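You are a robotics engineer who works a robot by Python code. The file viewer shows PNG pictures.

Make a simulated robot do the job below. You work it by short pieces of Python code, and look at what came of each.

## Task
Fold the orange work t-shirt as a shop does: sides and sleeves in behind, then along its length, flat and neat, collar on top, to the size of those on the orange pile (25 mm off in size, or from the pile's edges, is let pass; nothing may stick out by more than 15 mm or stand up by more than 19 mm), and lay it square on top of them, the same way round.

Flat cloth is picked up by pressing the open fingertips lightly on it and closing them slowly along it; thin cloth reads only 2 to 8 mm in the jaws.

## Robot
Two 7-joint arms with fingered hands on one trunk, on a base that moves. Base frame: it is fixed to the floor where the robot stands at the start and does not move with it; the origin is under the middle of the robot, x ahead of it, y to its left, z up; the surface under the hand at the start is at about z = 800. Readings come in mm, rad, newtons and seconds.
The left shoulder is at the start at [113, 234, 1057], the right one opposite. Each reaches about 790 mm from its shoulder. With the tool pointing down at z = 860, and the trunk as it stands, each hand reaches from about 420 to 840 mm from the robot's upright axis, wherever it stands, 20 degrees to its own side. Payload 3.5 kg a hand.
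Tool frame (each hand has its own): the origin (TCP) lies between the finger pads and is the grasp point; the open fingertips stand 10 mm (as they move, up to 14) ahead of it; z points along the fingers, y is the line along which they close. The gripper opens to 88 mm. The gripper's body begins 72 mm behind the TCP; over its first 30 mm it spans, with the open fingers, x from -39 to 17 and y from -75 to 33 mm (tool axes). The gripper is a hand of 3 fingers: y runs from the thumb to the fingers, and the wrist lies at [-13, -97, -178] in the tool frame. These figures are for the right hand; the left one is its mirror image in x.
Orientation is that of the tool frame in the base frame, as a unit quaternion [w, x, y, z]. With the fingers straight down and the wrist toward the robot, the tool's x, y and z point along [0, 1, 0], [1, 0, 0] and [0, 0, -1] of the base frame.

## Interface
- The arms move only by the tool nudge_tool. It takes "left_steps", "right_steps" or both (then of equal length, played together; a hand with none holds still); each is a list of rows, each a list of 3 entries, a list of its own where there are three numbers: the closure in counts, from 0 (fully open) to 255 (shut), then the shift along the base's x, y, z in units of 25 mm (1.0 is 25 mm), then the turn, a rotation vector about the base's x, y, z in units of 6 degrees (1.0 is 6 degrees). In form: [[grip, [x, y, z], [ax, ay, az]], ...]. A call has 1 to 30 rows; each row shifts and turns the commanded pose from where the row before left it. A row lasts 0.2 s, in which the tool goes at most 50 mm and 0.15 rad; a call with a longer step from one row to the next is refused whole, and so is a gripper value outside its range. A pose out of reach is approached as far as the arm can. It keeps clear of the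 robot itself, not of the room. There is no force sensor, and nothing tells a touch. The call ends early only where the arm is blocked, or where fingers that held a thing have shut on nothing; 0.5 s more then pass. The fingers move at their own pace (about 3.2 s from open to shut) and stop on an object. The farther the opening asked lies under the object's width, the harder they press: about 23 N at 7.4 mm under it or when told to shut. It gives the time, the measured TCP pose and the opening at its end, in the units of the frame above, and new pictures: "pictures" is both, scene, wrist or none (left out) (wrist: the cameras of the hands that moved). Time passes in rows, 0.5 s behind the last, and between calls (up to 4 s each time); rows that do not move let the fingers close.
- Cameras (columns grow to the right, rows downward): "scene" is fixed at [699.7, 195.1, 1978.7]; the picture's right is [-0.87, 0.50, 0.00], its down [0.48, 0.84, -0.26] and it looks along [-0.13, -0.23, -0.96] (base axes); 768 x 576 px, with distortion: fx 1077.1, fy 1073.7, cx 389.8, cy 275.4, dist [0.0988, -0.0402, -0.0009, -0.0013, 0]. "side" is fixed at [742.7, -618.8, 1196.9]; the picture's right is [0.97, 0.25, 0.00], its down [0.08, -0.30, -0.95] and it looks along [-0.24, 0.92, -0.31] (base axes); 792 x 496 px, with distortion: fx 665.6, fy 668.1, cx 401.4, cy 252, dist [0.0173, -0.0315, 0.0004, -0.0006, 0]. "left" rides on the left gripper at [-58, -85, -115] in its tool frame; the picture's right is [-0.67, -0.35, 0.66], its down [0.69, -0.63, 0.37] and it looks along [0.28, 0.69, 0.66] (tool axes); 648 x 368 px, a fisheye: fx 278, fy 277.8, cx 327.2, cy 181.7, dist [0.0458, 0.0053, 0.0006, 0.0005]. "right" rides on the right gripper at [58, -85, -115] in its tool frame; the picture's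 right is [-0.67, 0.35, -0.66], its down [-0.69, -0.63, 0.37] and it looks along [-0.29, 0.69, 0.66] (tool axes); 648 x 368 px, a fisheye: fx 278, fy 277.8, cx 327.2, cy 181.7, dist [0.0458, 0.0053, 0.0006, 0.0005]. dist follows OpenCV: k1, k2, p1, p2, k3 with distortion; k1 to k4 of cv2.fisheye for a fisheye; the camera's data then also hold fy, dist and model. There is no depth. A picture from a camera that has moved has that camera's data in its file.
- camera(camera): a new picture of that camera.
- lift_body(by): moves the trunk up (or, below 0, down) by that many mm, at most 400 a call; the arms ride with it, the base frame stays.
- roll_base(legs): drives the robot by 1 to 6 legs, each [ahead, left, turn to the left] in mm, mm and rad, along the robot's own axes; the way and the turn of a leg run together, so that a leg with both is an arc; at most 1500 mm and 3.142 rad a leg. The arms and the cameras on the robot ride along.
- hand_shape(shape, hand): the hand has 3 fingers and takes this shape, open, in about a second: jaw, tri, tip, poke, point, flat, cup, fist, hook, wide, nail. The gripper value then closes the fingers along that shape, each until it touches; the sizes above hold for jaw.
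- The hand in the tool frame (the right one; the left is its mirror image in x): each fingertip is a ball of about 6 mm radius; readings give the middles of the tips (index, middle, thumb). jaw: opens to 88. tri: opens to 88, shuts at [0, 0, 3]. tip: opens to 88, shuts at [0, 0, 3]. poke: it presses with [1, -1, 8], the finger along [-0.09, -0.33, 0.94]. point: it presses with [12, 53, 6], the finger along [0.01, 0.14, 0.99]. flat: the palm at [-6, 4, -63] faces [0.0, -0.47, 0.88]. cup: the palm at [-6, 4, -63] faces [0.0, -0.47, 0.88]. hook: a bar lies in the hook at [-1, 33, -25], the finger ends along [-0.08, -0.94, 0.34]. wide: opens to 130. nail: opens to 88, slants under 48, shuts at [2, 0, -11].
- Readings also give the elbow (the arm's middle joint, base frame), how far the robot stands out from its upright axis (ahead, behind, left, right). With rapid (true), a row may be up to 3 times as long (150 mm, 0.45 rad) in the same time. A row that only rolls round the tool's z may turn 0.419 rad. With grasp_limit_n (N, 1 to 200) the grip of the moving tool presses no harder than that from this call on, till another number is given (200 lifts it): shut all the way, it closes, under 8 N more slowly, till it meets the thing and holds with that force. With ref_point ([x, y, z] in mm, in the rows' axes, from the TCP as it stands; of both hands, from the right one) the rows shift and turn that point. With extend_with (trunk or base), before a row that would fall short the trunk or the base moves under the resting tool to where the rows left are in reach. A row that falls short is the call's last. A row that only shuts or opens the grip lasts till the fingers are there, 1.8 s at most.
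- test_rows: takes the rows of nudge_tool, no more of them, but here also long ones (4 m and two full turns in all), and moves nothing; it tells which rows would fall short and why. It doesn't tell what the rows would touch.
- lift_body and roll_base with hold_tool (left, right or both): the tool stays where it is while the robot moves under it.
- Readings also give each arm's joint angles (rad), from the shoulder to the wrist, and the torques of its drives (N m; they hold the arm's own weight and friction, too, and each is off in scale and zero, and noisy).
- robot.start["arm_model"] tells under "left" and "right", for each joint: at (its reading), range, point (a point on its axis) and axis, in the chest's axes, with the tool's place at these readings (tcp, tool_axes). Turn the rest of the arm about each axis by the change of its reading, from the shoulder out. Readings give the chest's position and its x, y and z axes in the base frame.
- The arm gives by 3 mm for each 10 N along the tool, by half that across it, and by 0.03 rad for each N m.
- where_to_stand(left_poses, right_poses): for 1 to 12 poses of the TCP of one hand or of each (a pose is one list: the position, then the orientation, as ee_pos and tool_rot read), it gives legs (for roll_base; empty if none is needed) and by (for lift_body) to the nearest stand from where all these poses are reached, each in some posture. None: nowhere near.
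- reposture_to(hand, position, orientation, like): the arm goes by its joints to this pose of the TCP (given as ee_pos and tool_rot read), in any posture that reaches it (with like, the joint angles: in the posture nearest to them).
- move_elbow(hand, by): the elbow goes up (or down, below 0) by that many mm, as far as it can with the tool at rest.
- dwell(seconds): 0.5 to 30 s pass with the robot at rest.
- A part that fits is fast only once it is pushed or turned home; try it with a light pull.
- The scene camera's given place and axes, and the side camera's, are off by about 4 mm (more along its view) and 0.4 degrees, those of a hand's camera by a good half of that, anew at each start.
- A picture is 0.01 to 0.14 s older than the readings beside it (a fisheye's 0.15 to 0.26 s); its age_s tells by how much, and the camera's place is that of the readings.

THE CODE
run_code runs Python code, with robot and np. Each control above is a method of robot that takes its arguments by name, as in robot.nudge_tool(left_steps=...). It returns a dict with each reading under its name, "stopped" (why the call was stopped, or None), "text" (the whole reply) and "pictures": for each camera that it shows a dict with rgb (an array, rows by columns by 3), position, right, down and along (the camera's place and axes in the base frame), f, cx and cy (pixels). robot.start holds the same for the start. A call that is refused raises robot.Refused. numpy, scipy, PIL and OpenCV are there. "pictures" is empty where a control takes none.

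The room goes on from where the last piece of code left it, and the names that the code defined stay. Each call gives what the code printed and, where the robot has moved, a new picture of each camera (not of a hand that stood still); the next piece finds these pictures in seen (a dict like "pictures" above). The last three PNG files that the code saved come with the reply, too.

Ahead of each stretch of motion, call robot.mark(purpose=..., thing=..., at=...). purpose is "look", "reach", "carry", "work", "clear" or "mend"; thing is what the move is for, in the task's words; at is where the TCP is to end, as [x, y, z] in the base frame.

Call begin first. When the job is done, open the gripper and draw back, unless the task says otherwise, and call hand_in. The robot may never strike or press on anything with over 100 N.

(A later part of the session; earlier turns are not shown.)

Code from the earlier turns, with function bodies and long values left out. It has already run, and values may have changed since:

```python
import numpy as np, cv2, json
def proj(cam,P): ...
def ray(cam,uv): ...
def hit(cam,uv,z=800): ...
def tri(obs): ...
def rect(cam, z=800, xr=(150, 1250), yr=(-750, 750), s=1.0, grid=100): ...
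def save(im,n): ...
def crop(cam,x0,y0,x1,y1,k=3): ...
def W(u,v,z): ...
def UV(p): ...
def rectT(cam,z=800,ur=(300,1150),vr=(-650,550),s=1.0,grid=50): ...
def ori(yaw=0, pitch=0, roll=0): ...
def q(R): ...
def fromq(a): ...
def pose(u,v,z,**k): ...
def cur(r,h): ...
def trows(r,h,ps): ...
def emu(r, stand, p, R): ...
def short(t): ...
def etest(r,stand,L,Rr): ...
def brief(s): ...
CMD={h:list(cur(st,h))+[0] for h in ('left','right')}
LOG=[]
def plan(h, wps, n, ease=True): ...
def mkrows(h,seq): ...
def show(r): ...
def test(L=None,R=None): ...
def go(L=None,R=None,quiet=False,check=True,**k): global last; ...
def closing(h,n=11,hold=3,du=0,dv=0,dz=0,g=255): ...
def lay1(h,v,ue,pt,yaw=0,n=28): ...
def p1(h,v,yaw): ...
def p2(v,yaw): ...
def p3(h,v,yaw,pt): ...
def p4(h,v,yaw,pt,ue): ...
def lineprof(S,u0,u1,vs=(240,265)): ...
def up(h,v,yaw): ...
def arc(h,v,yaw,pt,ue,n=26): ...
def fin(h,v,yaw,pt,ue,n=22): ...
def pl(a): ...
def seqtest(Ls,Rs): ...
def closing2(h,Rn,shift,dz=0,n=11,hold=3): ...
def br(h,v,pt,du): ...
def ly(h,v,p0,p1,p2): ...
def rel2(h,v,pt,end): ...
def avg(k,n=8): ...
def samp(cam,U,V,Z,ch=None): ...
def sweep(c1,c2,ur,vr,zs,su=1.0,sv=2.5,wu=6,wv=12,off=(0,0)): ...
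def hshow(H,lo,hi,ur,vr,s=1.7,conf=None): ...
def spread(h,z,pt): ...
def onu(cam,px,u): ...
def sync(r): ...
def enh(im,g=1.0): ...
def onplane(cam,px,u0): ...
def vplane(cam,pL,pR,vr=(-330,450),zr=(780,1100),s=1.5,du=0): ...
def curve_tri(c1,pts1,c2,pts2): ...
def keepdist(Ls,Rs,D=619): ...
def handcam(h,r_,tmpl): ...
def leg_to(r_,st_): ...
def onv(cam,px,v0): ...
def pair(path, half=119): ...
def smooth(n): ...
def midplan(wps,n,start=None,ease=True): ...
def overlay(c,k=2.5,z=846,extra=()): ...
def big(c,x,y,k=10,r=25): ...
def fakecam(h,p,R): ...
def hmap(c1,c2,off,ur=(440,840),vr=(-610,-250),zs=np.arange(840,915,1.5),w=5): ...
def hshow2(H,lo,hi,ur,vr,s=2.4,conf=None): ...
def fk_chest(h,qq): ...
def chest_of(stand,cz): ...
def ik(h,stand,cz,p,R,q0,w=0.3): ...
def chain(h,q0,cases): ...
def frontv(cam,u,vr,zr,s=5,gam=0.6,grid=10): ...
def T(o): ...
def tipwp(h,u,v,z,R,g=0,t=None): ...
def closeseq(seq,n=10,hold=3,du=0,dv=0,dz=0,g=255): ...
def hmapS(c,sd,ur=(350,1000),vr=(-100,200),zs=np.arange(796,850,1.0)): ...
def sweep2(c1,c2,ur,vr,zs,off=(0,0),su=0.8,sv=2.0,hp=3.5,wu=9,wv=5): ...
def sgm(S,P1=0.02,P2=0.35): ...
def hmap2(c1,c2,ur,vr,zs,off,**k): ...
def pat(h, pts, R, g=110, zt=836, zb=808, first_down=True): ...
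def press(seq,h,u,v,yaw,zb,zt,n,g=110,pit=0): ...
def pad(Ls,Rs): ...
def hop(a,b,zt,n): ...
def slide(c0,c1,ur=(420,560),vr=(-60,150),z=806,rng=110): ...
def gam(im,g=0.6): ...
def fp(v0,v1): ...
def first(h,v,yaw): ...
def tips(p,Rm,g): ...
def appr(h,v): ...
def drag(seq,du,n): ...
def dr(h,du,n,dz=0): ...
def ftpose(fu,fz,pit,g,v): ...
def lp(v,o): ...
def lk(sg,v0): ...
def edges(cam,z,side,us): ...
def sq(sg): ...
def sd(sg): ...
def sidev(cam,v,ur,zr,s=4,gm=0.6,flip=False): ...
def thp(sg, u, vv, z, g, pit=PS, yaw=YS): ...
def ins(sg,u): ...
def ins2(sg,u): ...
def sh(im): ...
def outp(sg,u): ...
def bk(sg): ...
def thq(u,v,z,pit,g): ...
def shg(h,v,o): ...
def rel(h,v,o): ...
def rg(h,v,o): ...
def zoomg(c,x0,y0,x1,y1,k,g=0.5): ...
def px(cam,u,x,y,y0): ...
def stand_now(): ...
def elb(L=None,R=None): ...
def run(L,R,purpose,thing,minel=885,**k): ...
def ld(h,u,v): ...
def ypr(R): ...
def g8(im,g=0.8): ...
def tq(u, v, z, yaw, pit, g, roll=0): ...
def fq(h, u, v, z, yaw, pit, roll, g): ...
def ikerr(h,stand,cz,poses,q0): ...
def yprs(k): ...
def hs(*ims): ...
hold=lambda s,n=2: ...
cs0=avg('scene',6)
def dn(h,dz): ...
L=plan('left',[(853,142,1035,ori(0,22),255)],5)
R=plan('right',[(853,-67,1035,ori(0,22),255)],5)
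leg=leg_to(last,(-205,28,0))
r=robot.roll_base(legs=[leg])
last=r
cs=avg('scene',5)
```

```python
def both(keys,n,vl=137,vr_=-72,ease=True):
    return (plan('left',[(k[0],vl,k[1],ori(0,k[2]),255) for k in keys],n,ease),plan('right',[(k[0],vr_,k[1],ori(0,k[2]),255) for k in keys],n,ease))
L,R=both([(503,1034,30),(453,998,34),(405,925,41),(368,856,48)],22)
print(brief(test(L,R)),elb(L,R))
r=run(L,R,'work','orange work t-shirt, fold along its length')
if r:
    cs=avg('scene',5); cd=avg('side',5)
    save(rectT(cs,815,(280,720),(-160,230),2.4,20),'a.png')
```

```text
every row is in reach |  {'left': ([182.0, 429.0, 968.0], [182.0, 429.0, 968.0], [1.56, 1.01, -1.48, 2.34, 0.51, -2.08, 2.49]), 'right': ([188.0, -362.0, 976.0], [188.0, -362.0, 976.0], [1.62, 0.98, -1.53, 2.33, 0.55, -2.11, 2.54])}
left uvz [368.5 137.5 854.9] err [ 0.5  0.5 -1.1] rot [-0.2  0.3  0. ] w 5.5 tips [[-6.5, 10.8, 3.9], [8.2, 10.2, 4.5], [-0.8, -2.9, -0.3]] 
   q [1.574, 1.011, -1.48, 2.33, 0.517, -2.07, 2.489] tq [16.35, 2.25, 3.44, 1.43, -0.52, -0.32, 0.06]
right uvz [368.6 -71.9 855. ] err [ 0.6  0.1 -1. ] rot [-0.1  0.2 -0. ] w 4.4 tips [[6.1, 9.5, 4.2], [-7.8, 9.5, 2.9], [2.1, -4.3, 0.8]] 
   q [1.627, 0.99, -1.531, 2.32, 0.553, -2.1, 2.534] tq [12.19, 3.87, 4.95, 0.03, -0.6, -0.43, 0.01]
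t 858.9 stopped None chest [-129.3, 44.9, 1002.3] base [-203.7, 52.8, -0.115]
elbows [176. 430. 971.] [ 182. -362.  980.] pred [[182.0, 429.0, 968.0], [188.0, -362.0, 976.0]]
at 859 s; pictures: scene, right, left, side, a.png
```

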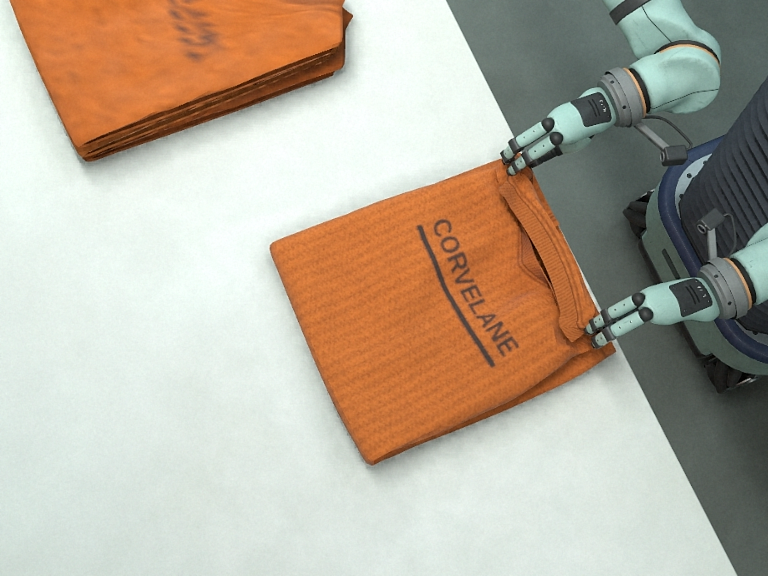

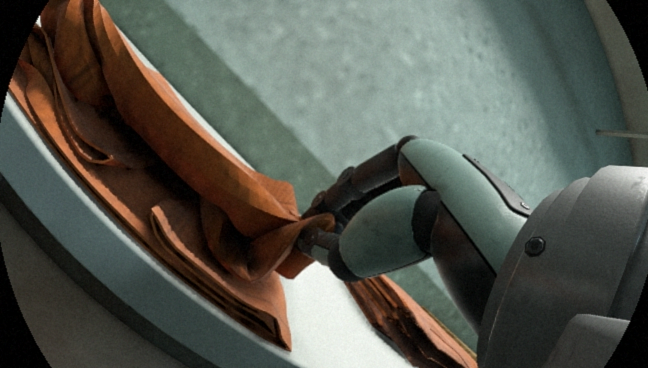

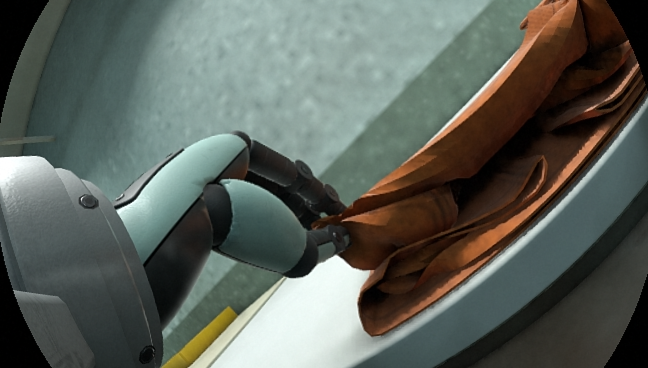

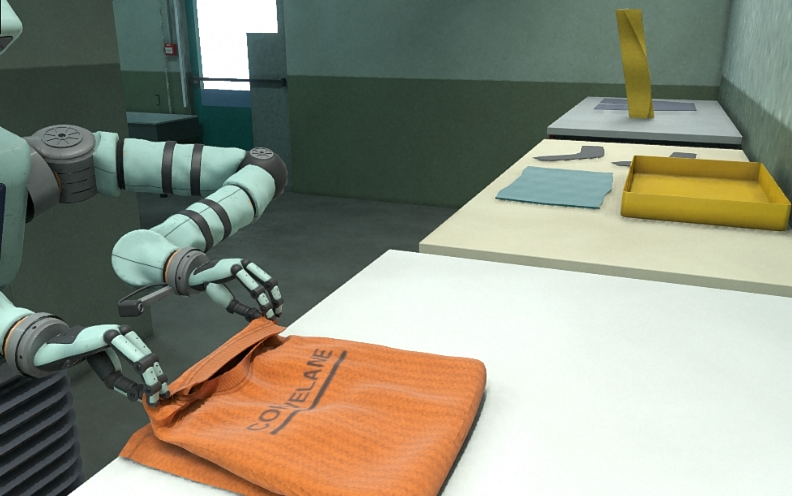

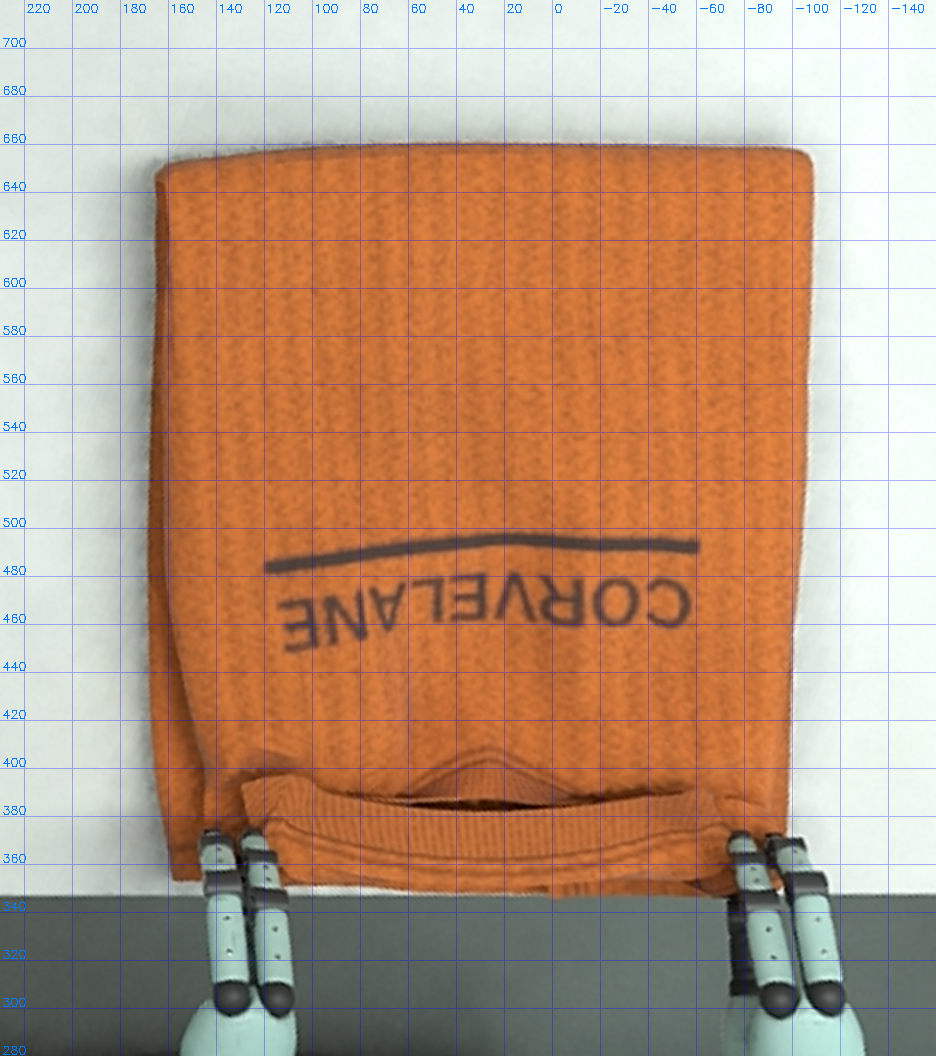

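```python
L,R=both([(356,840,52),(347,830,56)],5,vl=138,vr_=-73)
r=run(L,R,'work','orange work t-shirt, fold along its length',quiet=True)
tp=[UV(CMD[h][0]+CMD[h][1].apply([0,-8.7,2])) for h in ('left','right')]; print(tp)
def rel(h,t):
    return plan(h,[thq(t[0],t[1],t[2],56,255)+(0.5,),thq(t[0]-1,t[1],t[2]-1,55,160)+(8,),thq(t[0]-18,t[1],t[2]-2,53,150)+(11,),thq(t[0]-45,t[1],t[2]-2,52,145)+(14,)],14,ease=False)
L=rel('left',tp[0]); R=rel('right',tp[1]); print(brief(test(L,R)))
r=run(L,R,'clear','orange work t-shirt, shoulders')
if r:
    cs=avg('scene',5); cd=avg('side',5)
    save(rectT(cs,815,(260,720),(-160,230),2.4,20),'a.png')
```

```text
elbows [170. 427. 929.] [ 174. -361.  929.] pred [[177.0, 425.0, 929.0], [183.0, -357.0, 935.0]]
[array([343.79309688, 138.        , 821.66898731]), array([343.79309688, -73.        , 821.66898731])]
every row is in reach | 
left uvz [314.4 138.7 840.8] err [ 1.5  0.7 -0.2] rot [ 0.1 -0.2 -0.2] w 37.3 tips [[-4.3, 26.0, 3.4], [8.3, 24.9, 2.6], [0.5, -25.6, 1.6]] 
   q [1.398, 0.953, -1.48, 2.463, 0.41, -2.342, 2.553] tq [13.99, 1.71, 2.83, 2.11, -0.67, -0.36, 0.13]
right uvz [313.6 -72.7 840.2] err [ 0.7  0.3 -0.8] rot [-0.1  0.4  0. ] w 37.0 tips [[5.2, 23.5, 2.8], [-8.9, 25.0, 2.9], [0.0, -25.7, 2.5]] 
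   q [1.375, 0.923, -1.445, 2.454, 0.419, -2.349, 2.524] tq [10.84, 3.07, 4.16, 1.14, -0.59, -0.49, 0.05]
t 863.7 stopped None chest [-129.1, 44.8, 1001.5] base [-203.7, 52.8, -0.115]
elbows [165. 430. 921.] [ 165. -366.  912.] pred [[169.0, 430.0, 913.0], [173.0, -364.0, 912.0]]
at 865 s; pictures: scene, right, left, side, a.png
```

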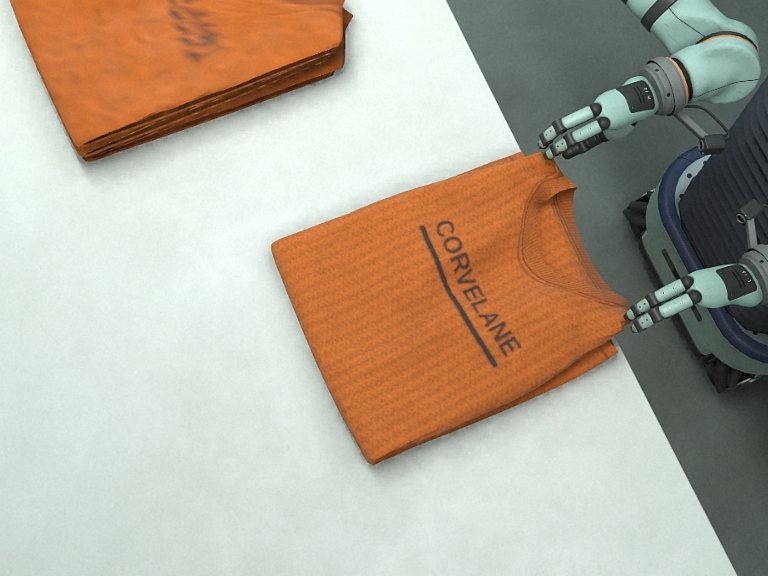

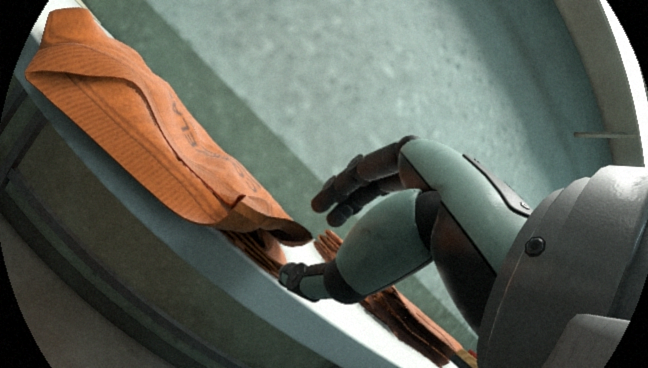

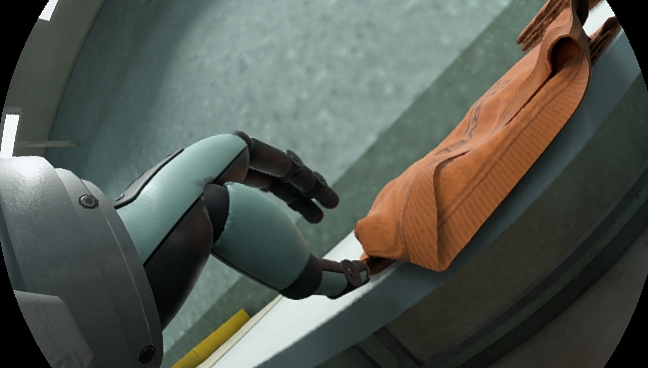

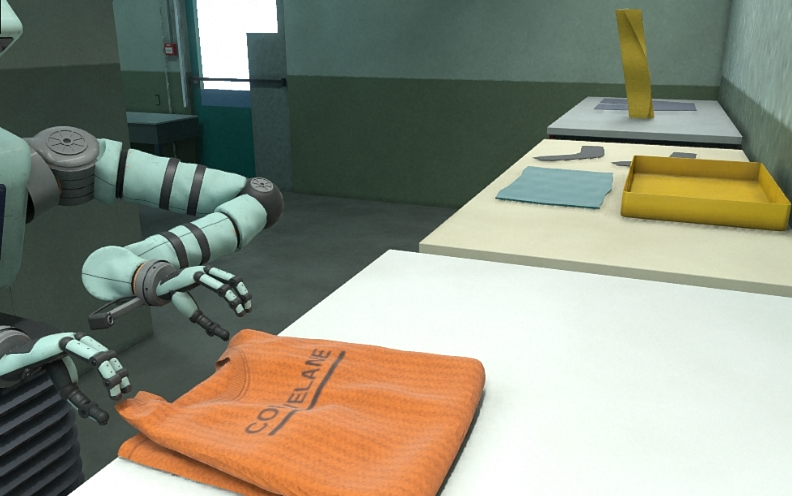

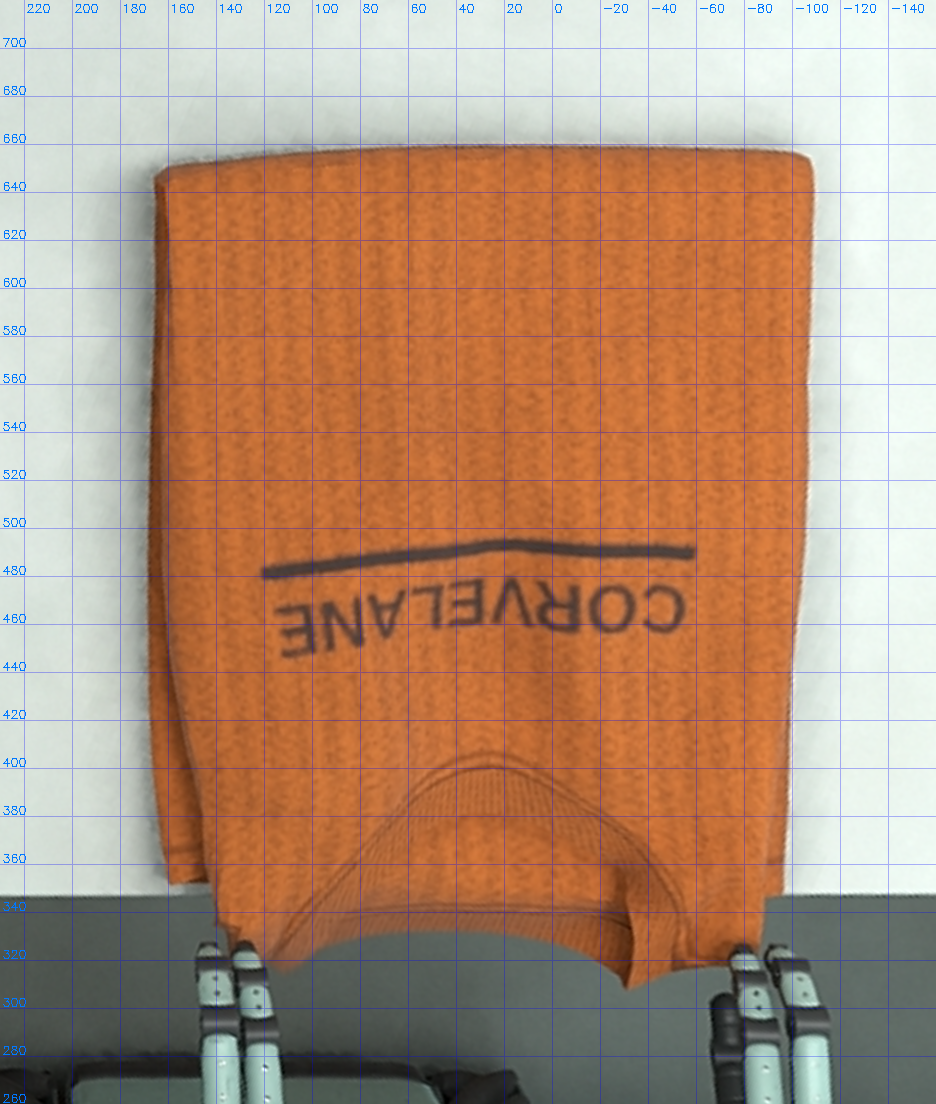

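```python
cs=avg('scene',8); cd=avg('side',8); cl=avg('left',6); cr=avg('right',6)
ur=(300,690); vr=(-130,190)
H,Cf=hmap2(cs,cd,ur,vr,np.arange(796,860),(-5.5,0),wu=7,wv=5)
save(hshow2(H,800,845,ur,vr,2.6),'a.png')
save(zoomg(cd,100,310,520,496,3.2,0.8),'b.png')
save(np.vstack([zoomg(cl,330,0,648,300,3,0.6),zoomg(cr,0,0,318,320,3,0.6)]),'c.png')
```

```text
at 865 s; pictures: a.png, b.png, c.png
```

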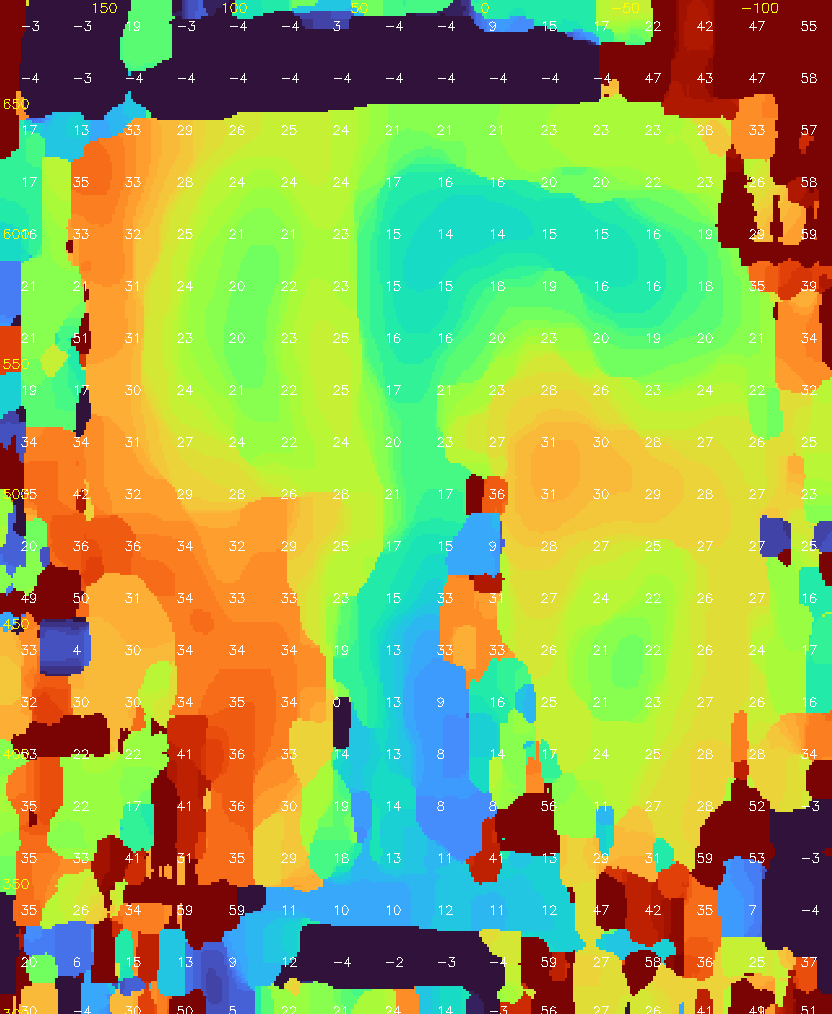

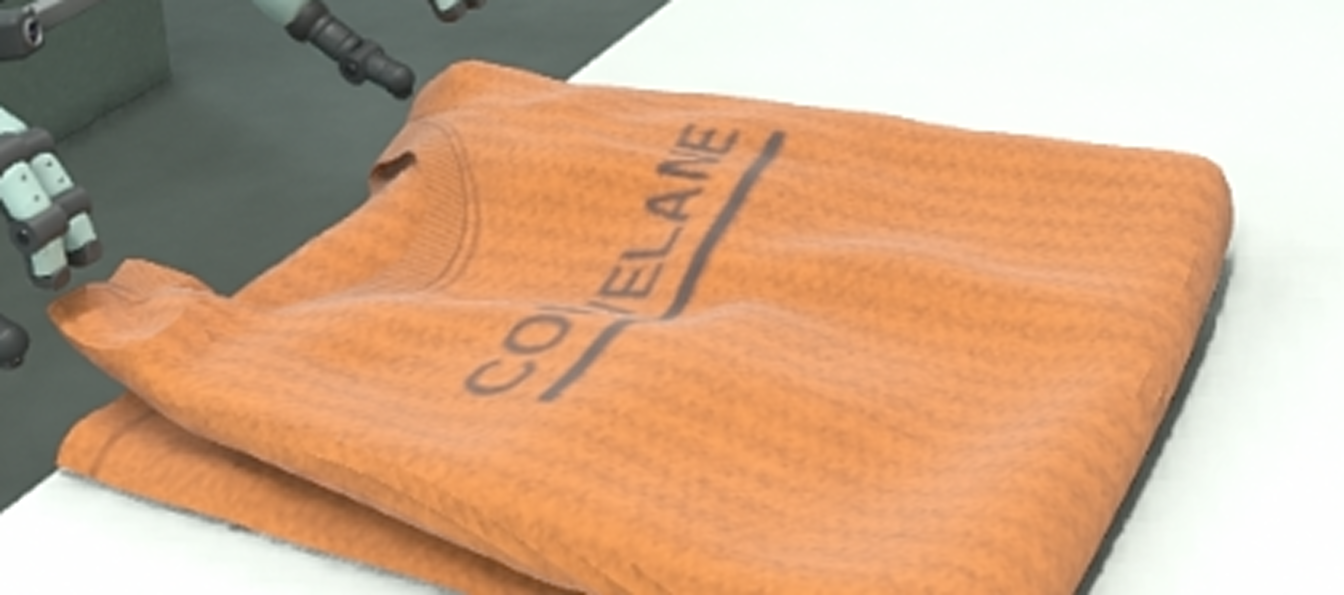

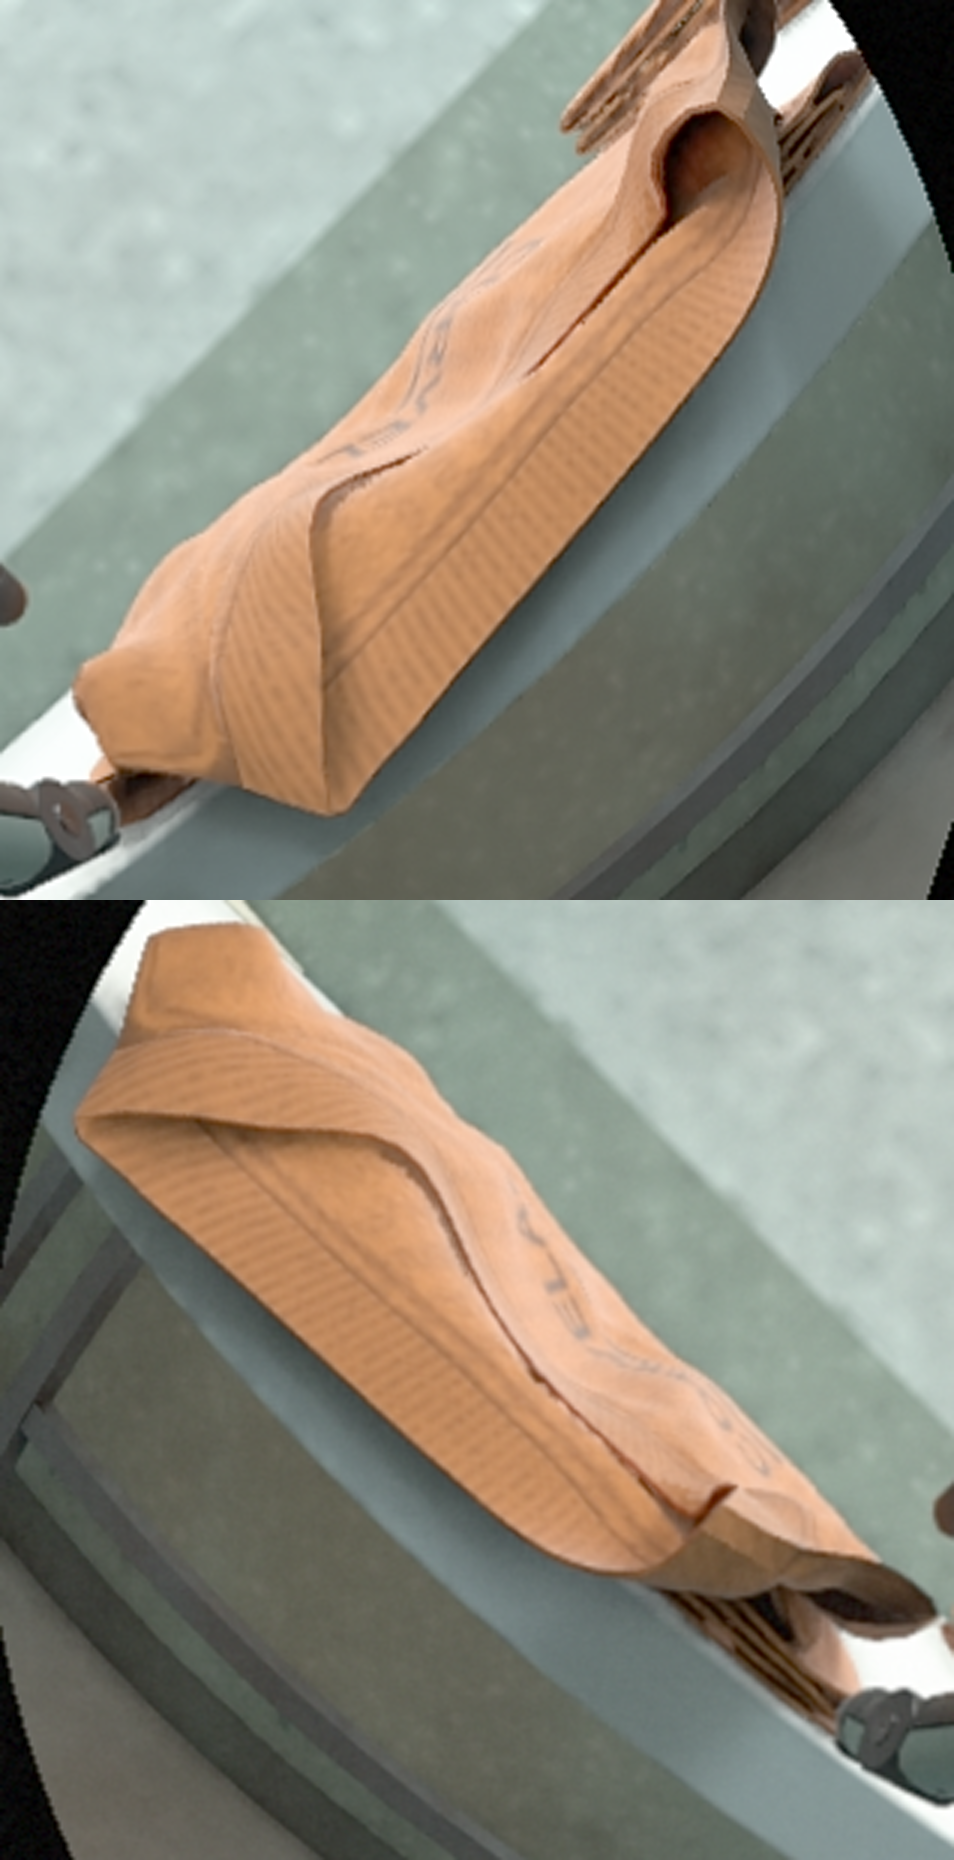

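```python
def kp(fu,fz,pit,g,v,t): p,Rm,g=ftpose(fu,fz,pit,g,v); a=UV(p); return (a[0],a[1],a[2],Rm,g,t)
VL,VR=128,-70
def appr(h,v,fu): return plan(h,[kp(338,864,56,70,v,4),kp(343,857,60,10,v,9),kp(fu,852,60,10,v,14),kp(fu,822,59,15,v,18),kp(fu,811.5,58,20,v,21)],21,ease=False)
L=appr('left',VL,379); R=appr('right',VR,375)
print(brief(test(L,R)),elb(L,R))
for a in L[::2]: print(UV(a[0]).round(0),[t_.tolist() for t_ in tips(*a)])
```

```text
every row is in reach |  {'left': ([172.0, 413.0, 892.0], [179.0, 404.0, 897.0], [1.39, 0.84, -1.68, 2.15, 0.15, -2.24, 2.7]), 'right': ([169.0, -356.0, 890.0], [175.0, -348.0, 892.0], [1.37, 0.84, -1.67, 2.16, 0.14, -2.23, 2.68])}
[313. 134. 840.] [[333.0, 134.0, 861.0], [298.0, 134.0, 816.0]]
[314. 129. 836.] [[336.0, 129.0, 863.0], [295.0, 129.0, 807.0]]
[315. 128. 831.] [[339.0, 128.0, 863.0], [294.0, 128.0, 796.0]]
[315. 128. 823.] [[341.0, 128.0, 859.0], [294.0, 128.0, 784.0]]
[316. 128. 817.] [[343.0, 128.0, 857.0], [294.0, 128.0, 774.0]]
[329. 128. 815.] [[356.0, 128.0, 855.0], [307.0, 128.0, 772.0]]
[349. 128. 813.] [[375.0, 128.0, 853.0], [326.0, 128.0, 770.0]]
[352. 128. 807.] [[379.0, 128.0, 847.0], [330.0, 128.0, 764.0]]
[352. 128. 789.] [[379.0, 128.0, 829.0], [329.0, 128.0, 747.0]]
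[352. 128. 779.] [[379.0, 128.0, 818.0], [329.0, 128.0, 738.0]]
[352. 128. 774.] [[379.0, 128.0, 812.0], [329.0, 128.0, 733.0]]
at 865 s; pictures: scene, side
```

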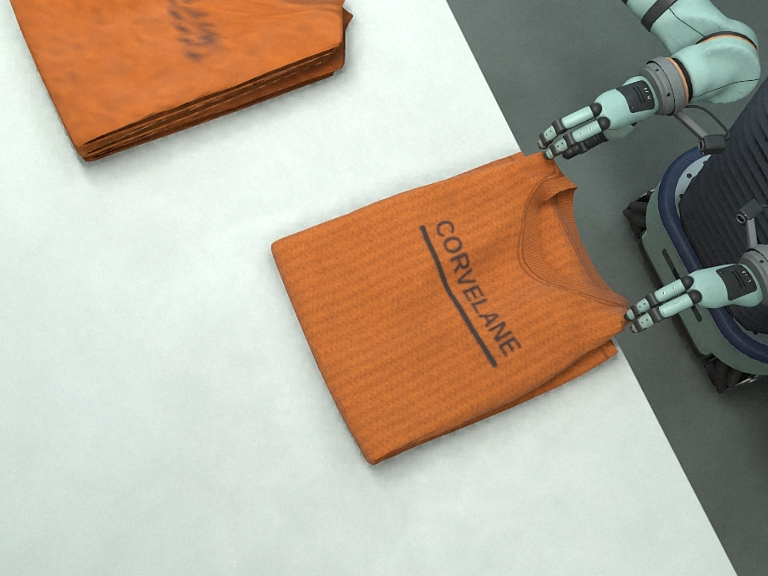

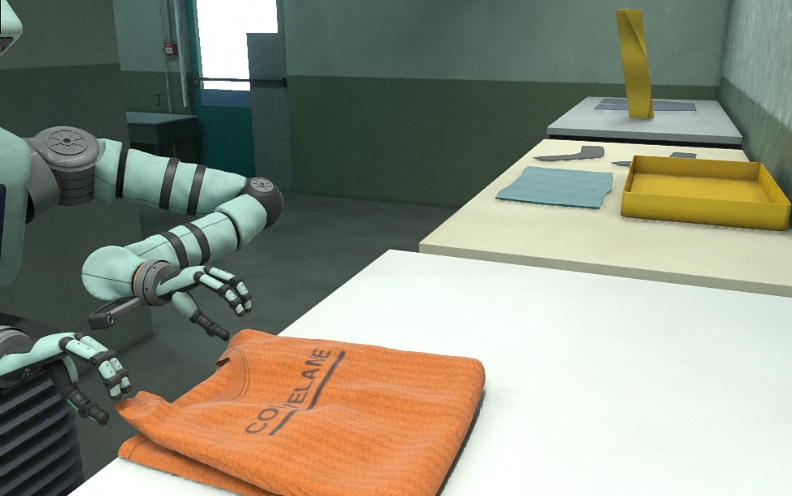

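```python
def appr(h,v,fu): return plan(h,[kp(338,864,56,70,v,4),kp(343,857,60,10,v,9),kp(fu-6,851,60,10,v,14),kp(fu,822,59,15,v,18),kp(fu,811.5,58,20,v,21)],21,ease=False)
L=appr('left',VL,379); R=appr('right',VR,375)
cs1=avg('scene',4)
r=run(L,R,'reach','orange work t-shirt, folded, all layers at the shoulders')
if r:
    cs=avg('scene',4); cd=avg('side',4); cl=avg('left',4); cr=avg('right',4)
    save(rectT(cs,815,(260,720),(-160,230),2.4,20),'a.png')
    save(np.hstack([zoomg(cl,250,40,600,340,2.2,0.55),zoomg(cr,50,40,400,340,2.2,0.55)]),'b.png')
```

```text
left uvz [351.9 129.  774.3] err [0.1 1.  0.7] rot [-0.2 -0.4 -0.1] w 80.5 tips [[-4.8, 47.6, 2.9], [9.0, 47.8, 3.1], [-0.3, -47.7, 1.6]] 
   q [1.323, 0.846, -1.602, 2.149, 0.068, -2.162, 2.601] tq [12.34, 2.1, 1.67, 2.14, 0.56, 0.32, 0.04]
right uvz [348.1 -70.1 774.4] err [ 0.3 -0.1  0.8] rot [-0.1 -0.1 -0. ] w 79.1 tips [[4.7, 50.2, 2.3], [-9.3, 48.8, 2.5], [-1.3, -47.2, 2.1]] 
   q [1.326, 0.848, -1.611, 2.162, 0.082, -2.18, 2.608] tq [9.16, 2.72, 3.22, 1.1, 0.26, 0.24, 0.02]
t 869.3 stopped None chest [-129.9, 44.8, 1001.4] base [-203.7, 52.8, -0.115]
elbows [164. 411. 884.] [ 163. -353.  885.] pred [[179.0, 404.0, 897.0], [175.0, -348.0, 892.0]]
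at 869 s; pictures: scene, right, left, side, a.png, b.png
```

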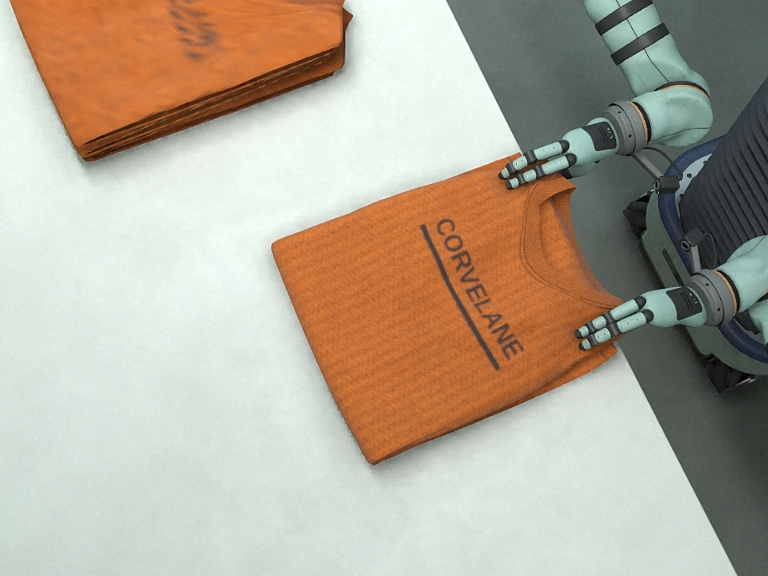

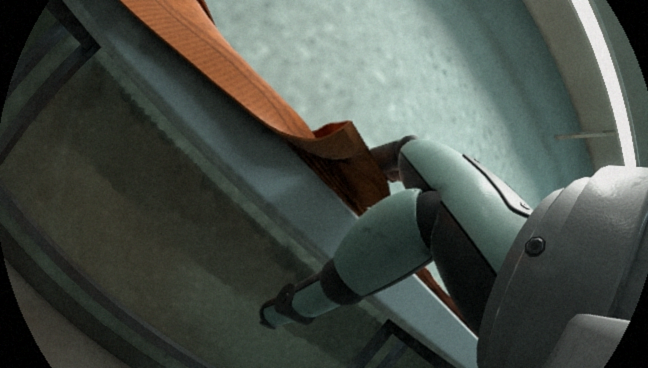

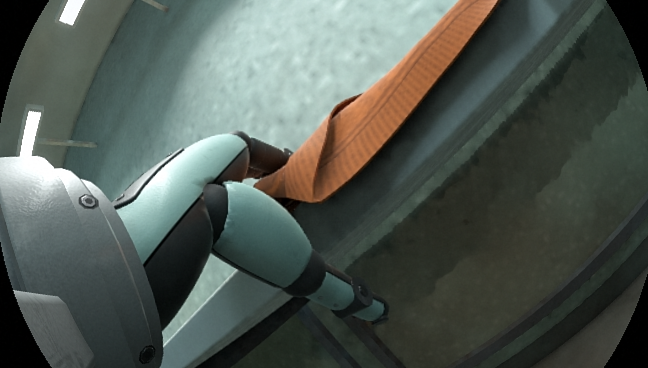

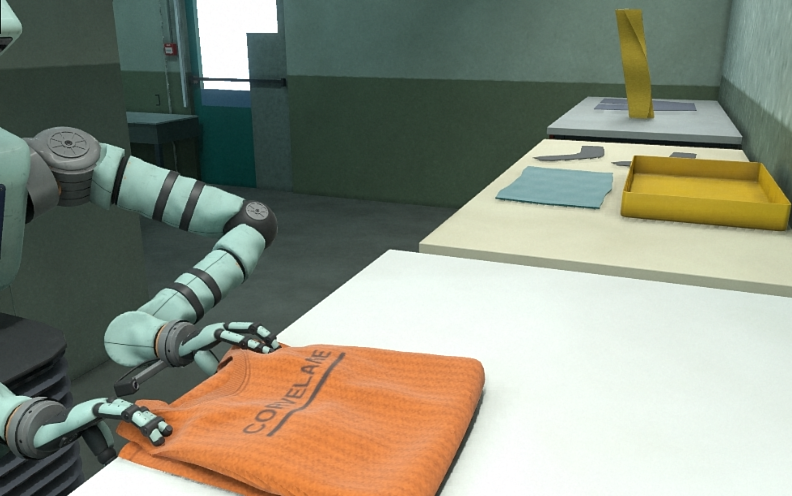

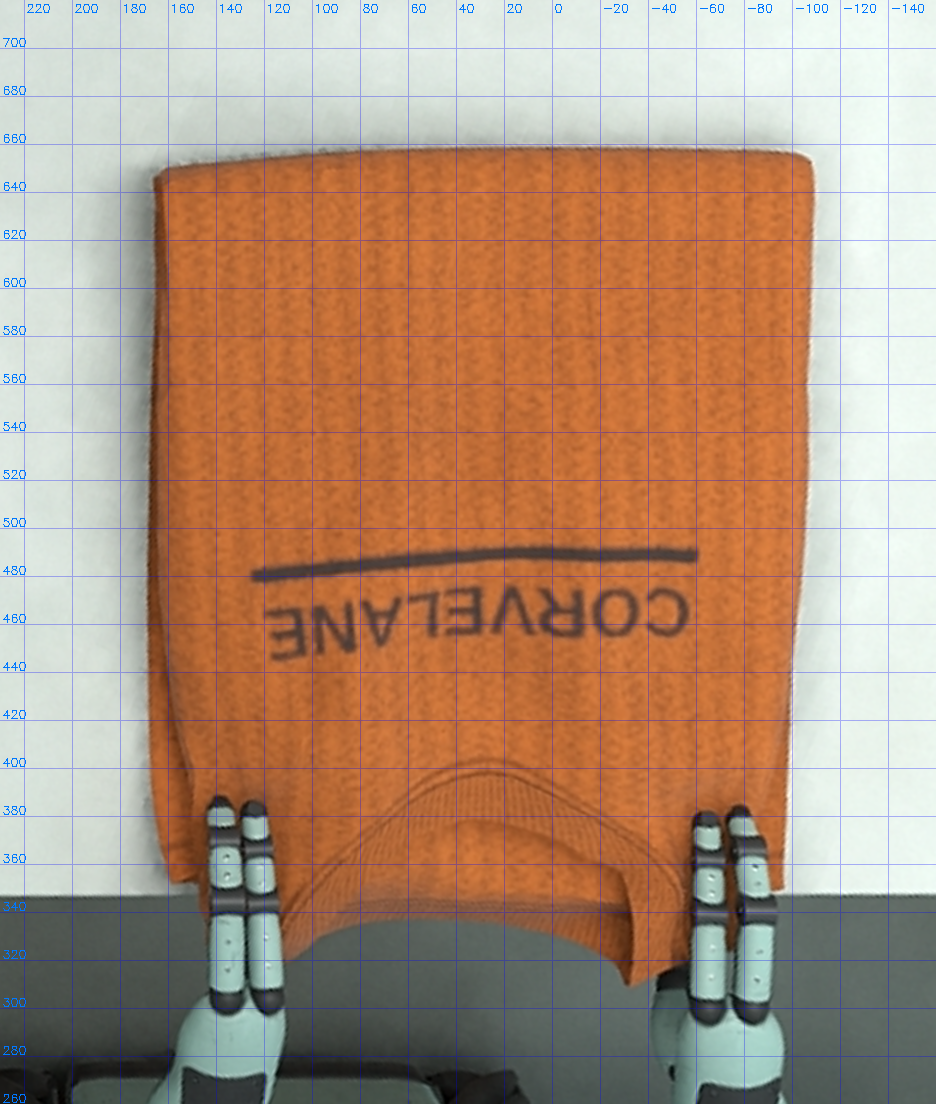

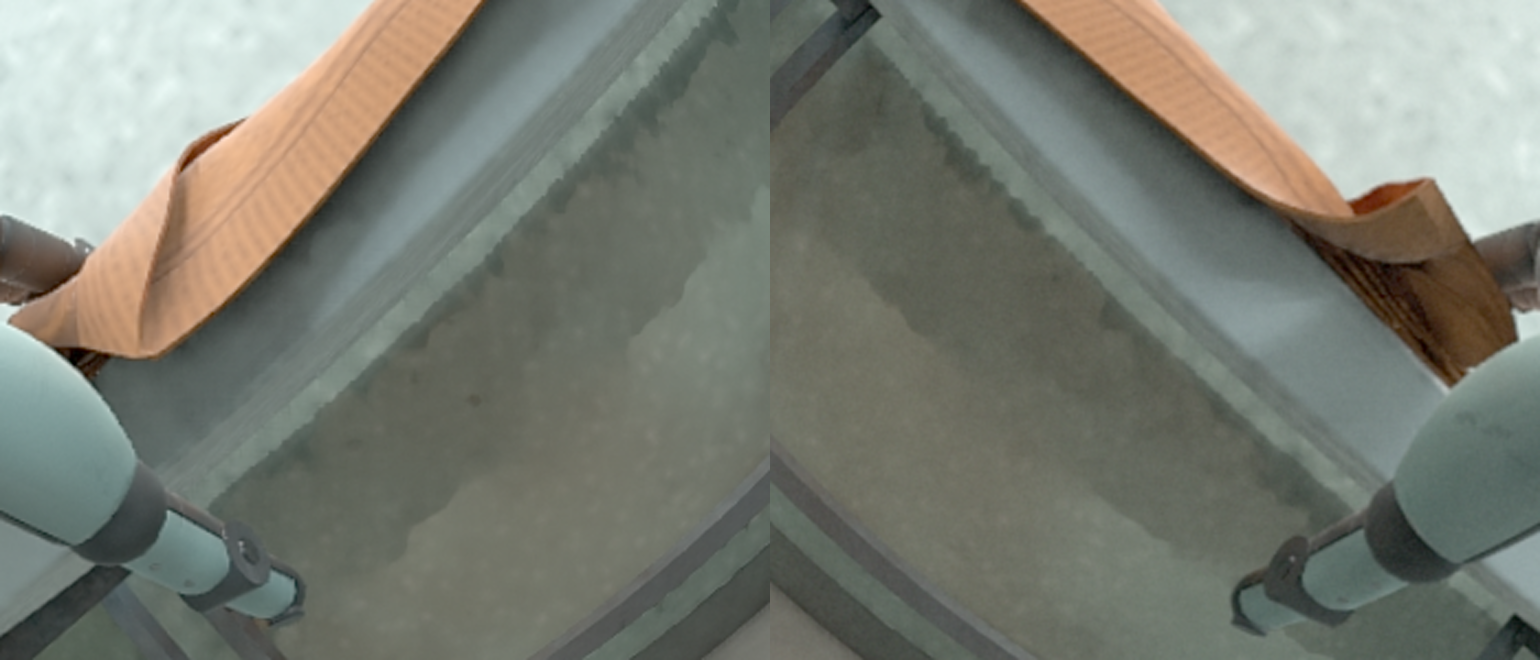

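```python
def sl(h,v,fu): return plan(h,[kp(fu,810.5,58,25,v,1),kp(fu-33,810.5,58,80,v,9)],9,ease=False)
L=sl('left',VL,379); R=sl('right',VR,375)
r=run(L,R,'reach','orange work t-shirt, folded, slide its open end over the edge')
if r:
    cs=avg('scene',4); cd=avg('side',4); cl=avg('left',4); cr=avg('right',4)
    save(rectT(cs,815,(260,720),(-160,230),2.4,20),'a.png')
    save(np.hstack([zoomg(cl,250,40,600,340,2.2,0.55),zoomg(cr,50,40,400,340,2.2,0.55)]),'b.png')
```

```text
left uvz [324.5 128.5 781.9] err [0.3 0.5 0.5] rot [ 0.  -0.  -0.1] w 60.5 tips [[-5.1, 38.9, 3.0], [9.5, 42.0, 2.5], [-0.3, -32.4, 3.5]] 
   q [1.281, 0.848, -1.585, 2.248, 0.089, -2.262, 2.583] tq [11.4, 2.16, 1.94, 2.73, 0.12, -0.02, 0.01]
right uvz [320.8 -70.2 781. ] err [ 0.5 -0.2 -0.4] rot [-0.   0.2  0. ] w 68.5 tips [[5.7, 45.9, 3.2], [-10.7, 41.3, 1.9], [0.1, -36.8, 2.9]] 
   q [1.279, 0.85, -1.593, 2.257, 0.093, -2.278, 2.592] tq [9.33, 2.56, 3.22, 1.58, -0.24, -0.09, 0.06]
t 871.7 stopped None chest [-129.3, 44.7, 1000.8] base [-203.8, 52.8, -0.115]
elbows [156. 415. 874.] [ 155. -357.  874.] pred [[160.0, 415.0, 871.0], [159.0, -356.0, 870.0]]
at 874 s; pictures: scene, right, left, side, a.png, b.png
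```

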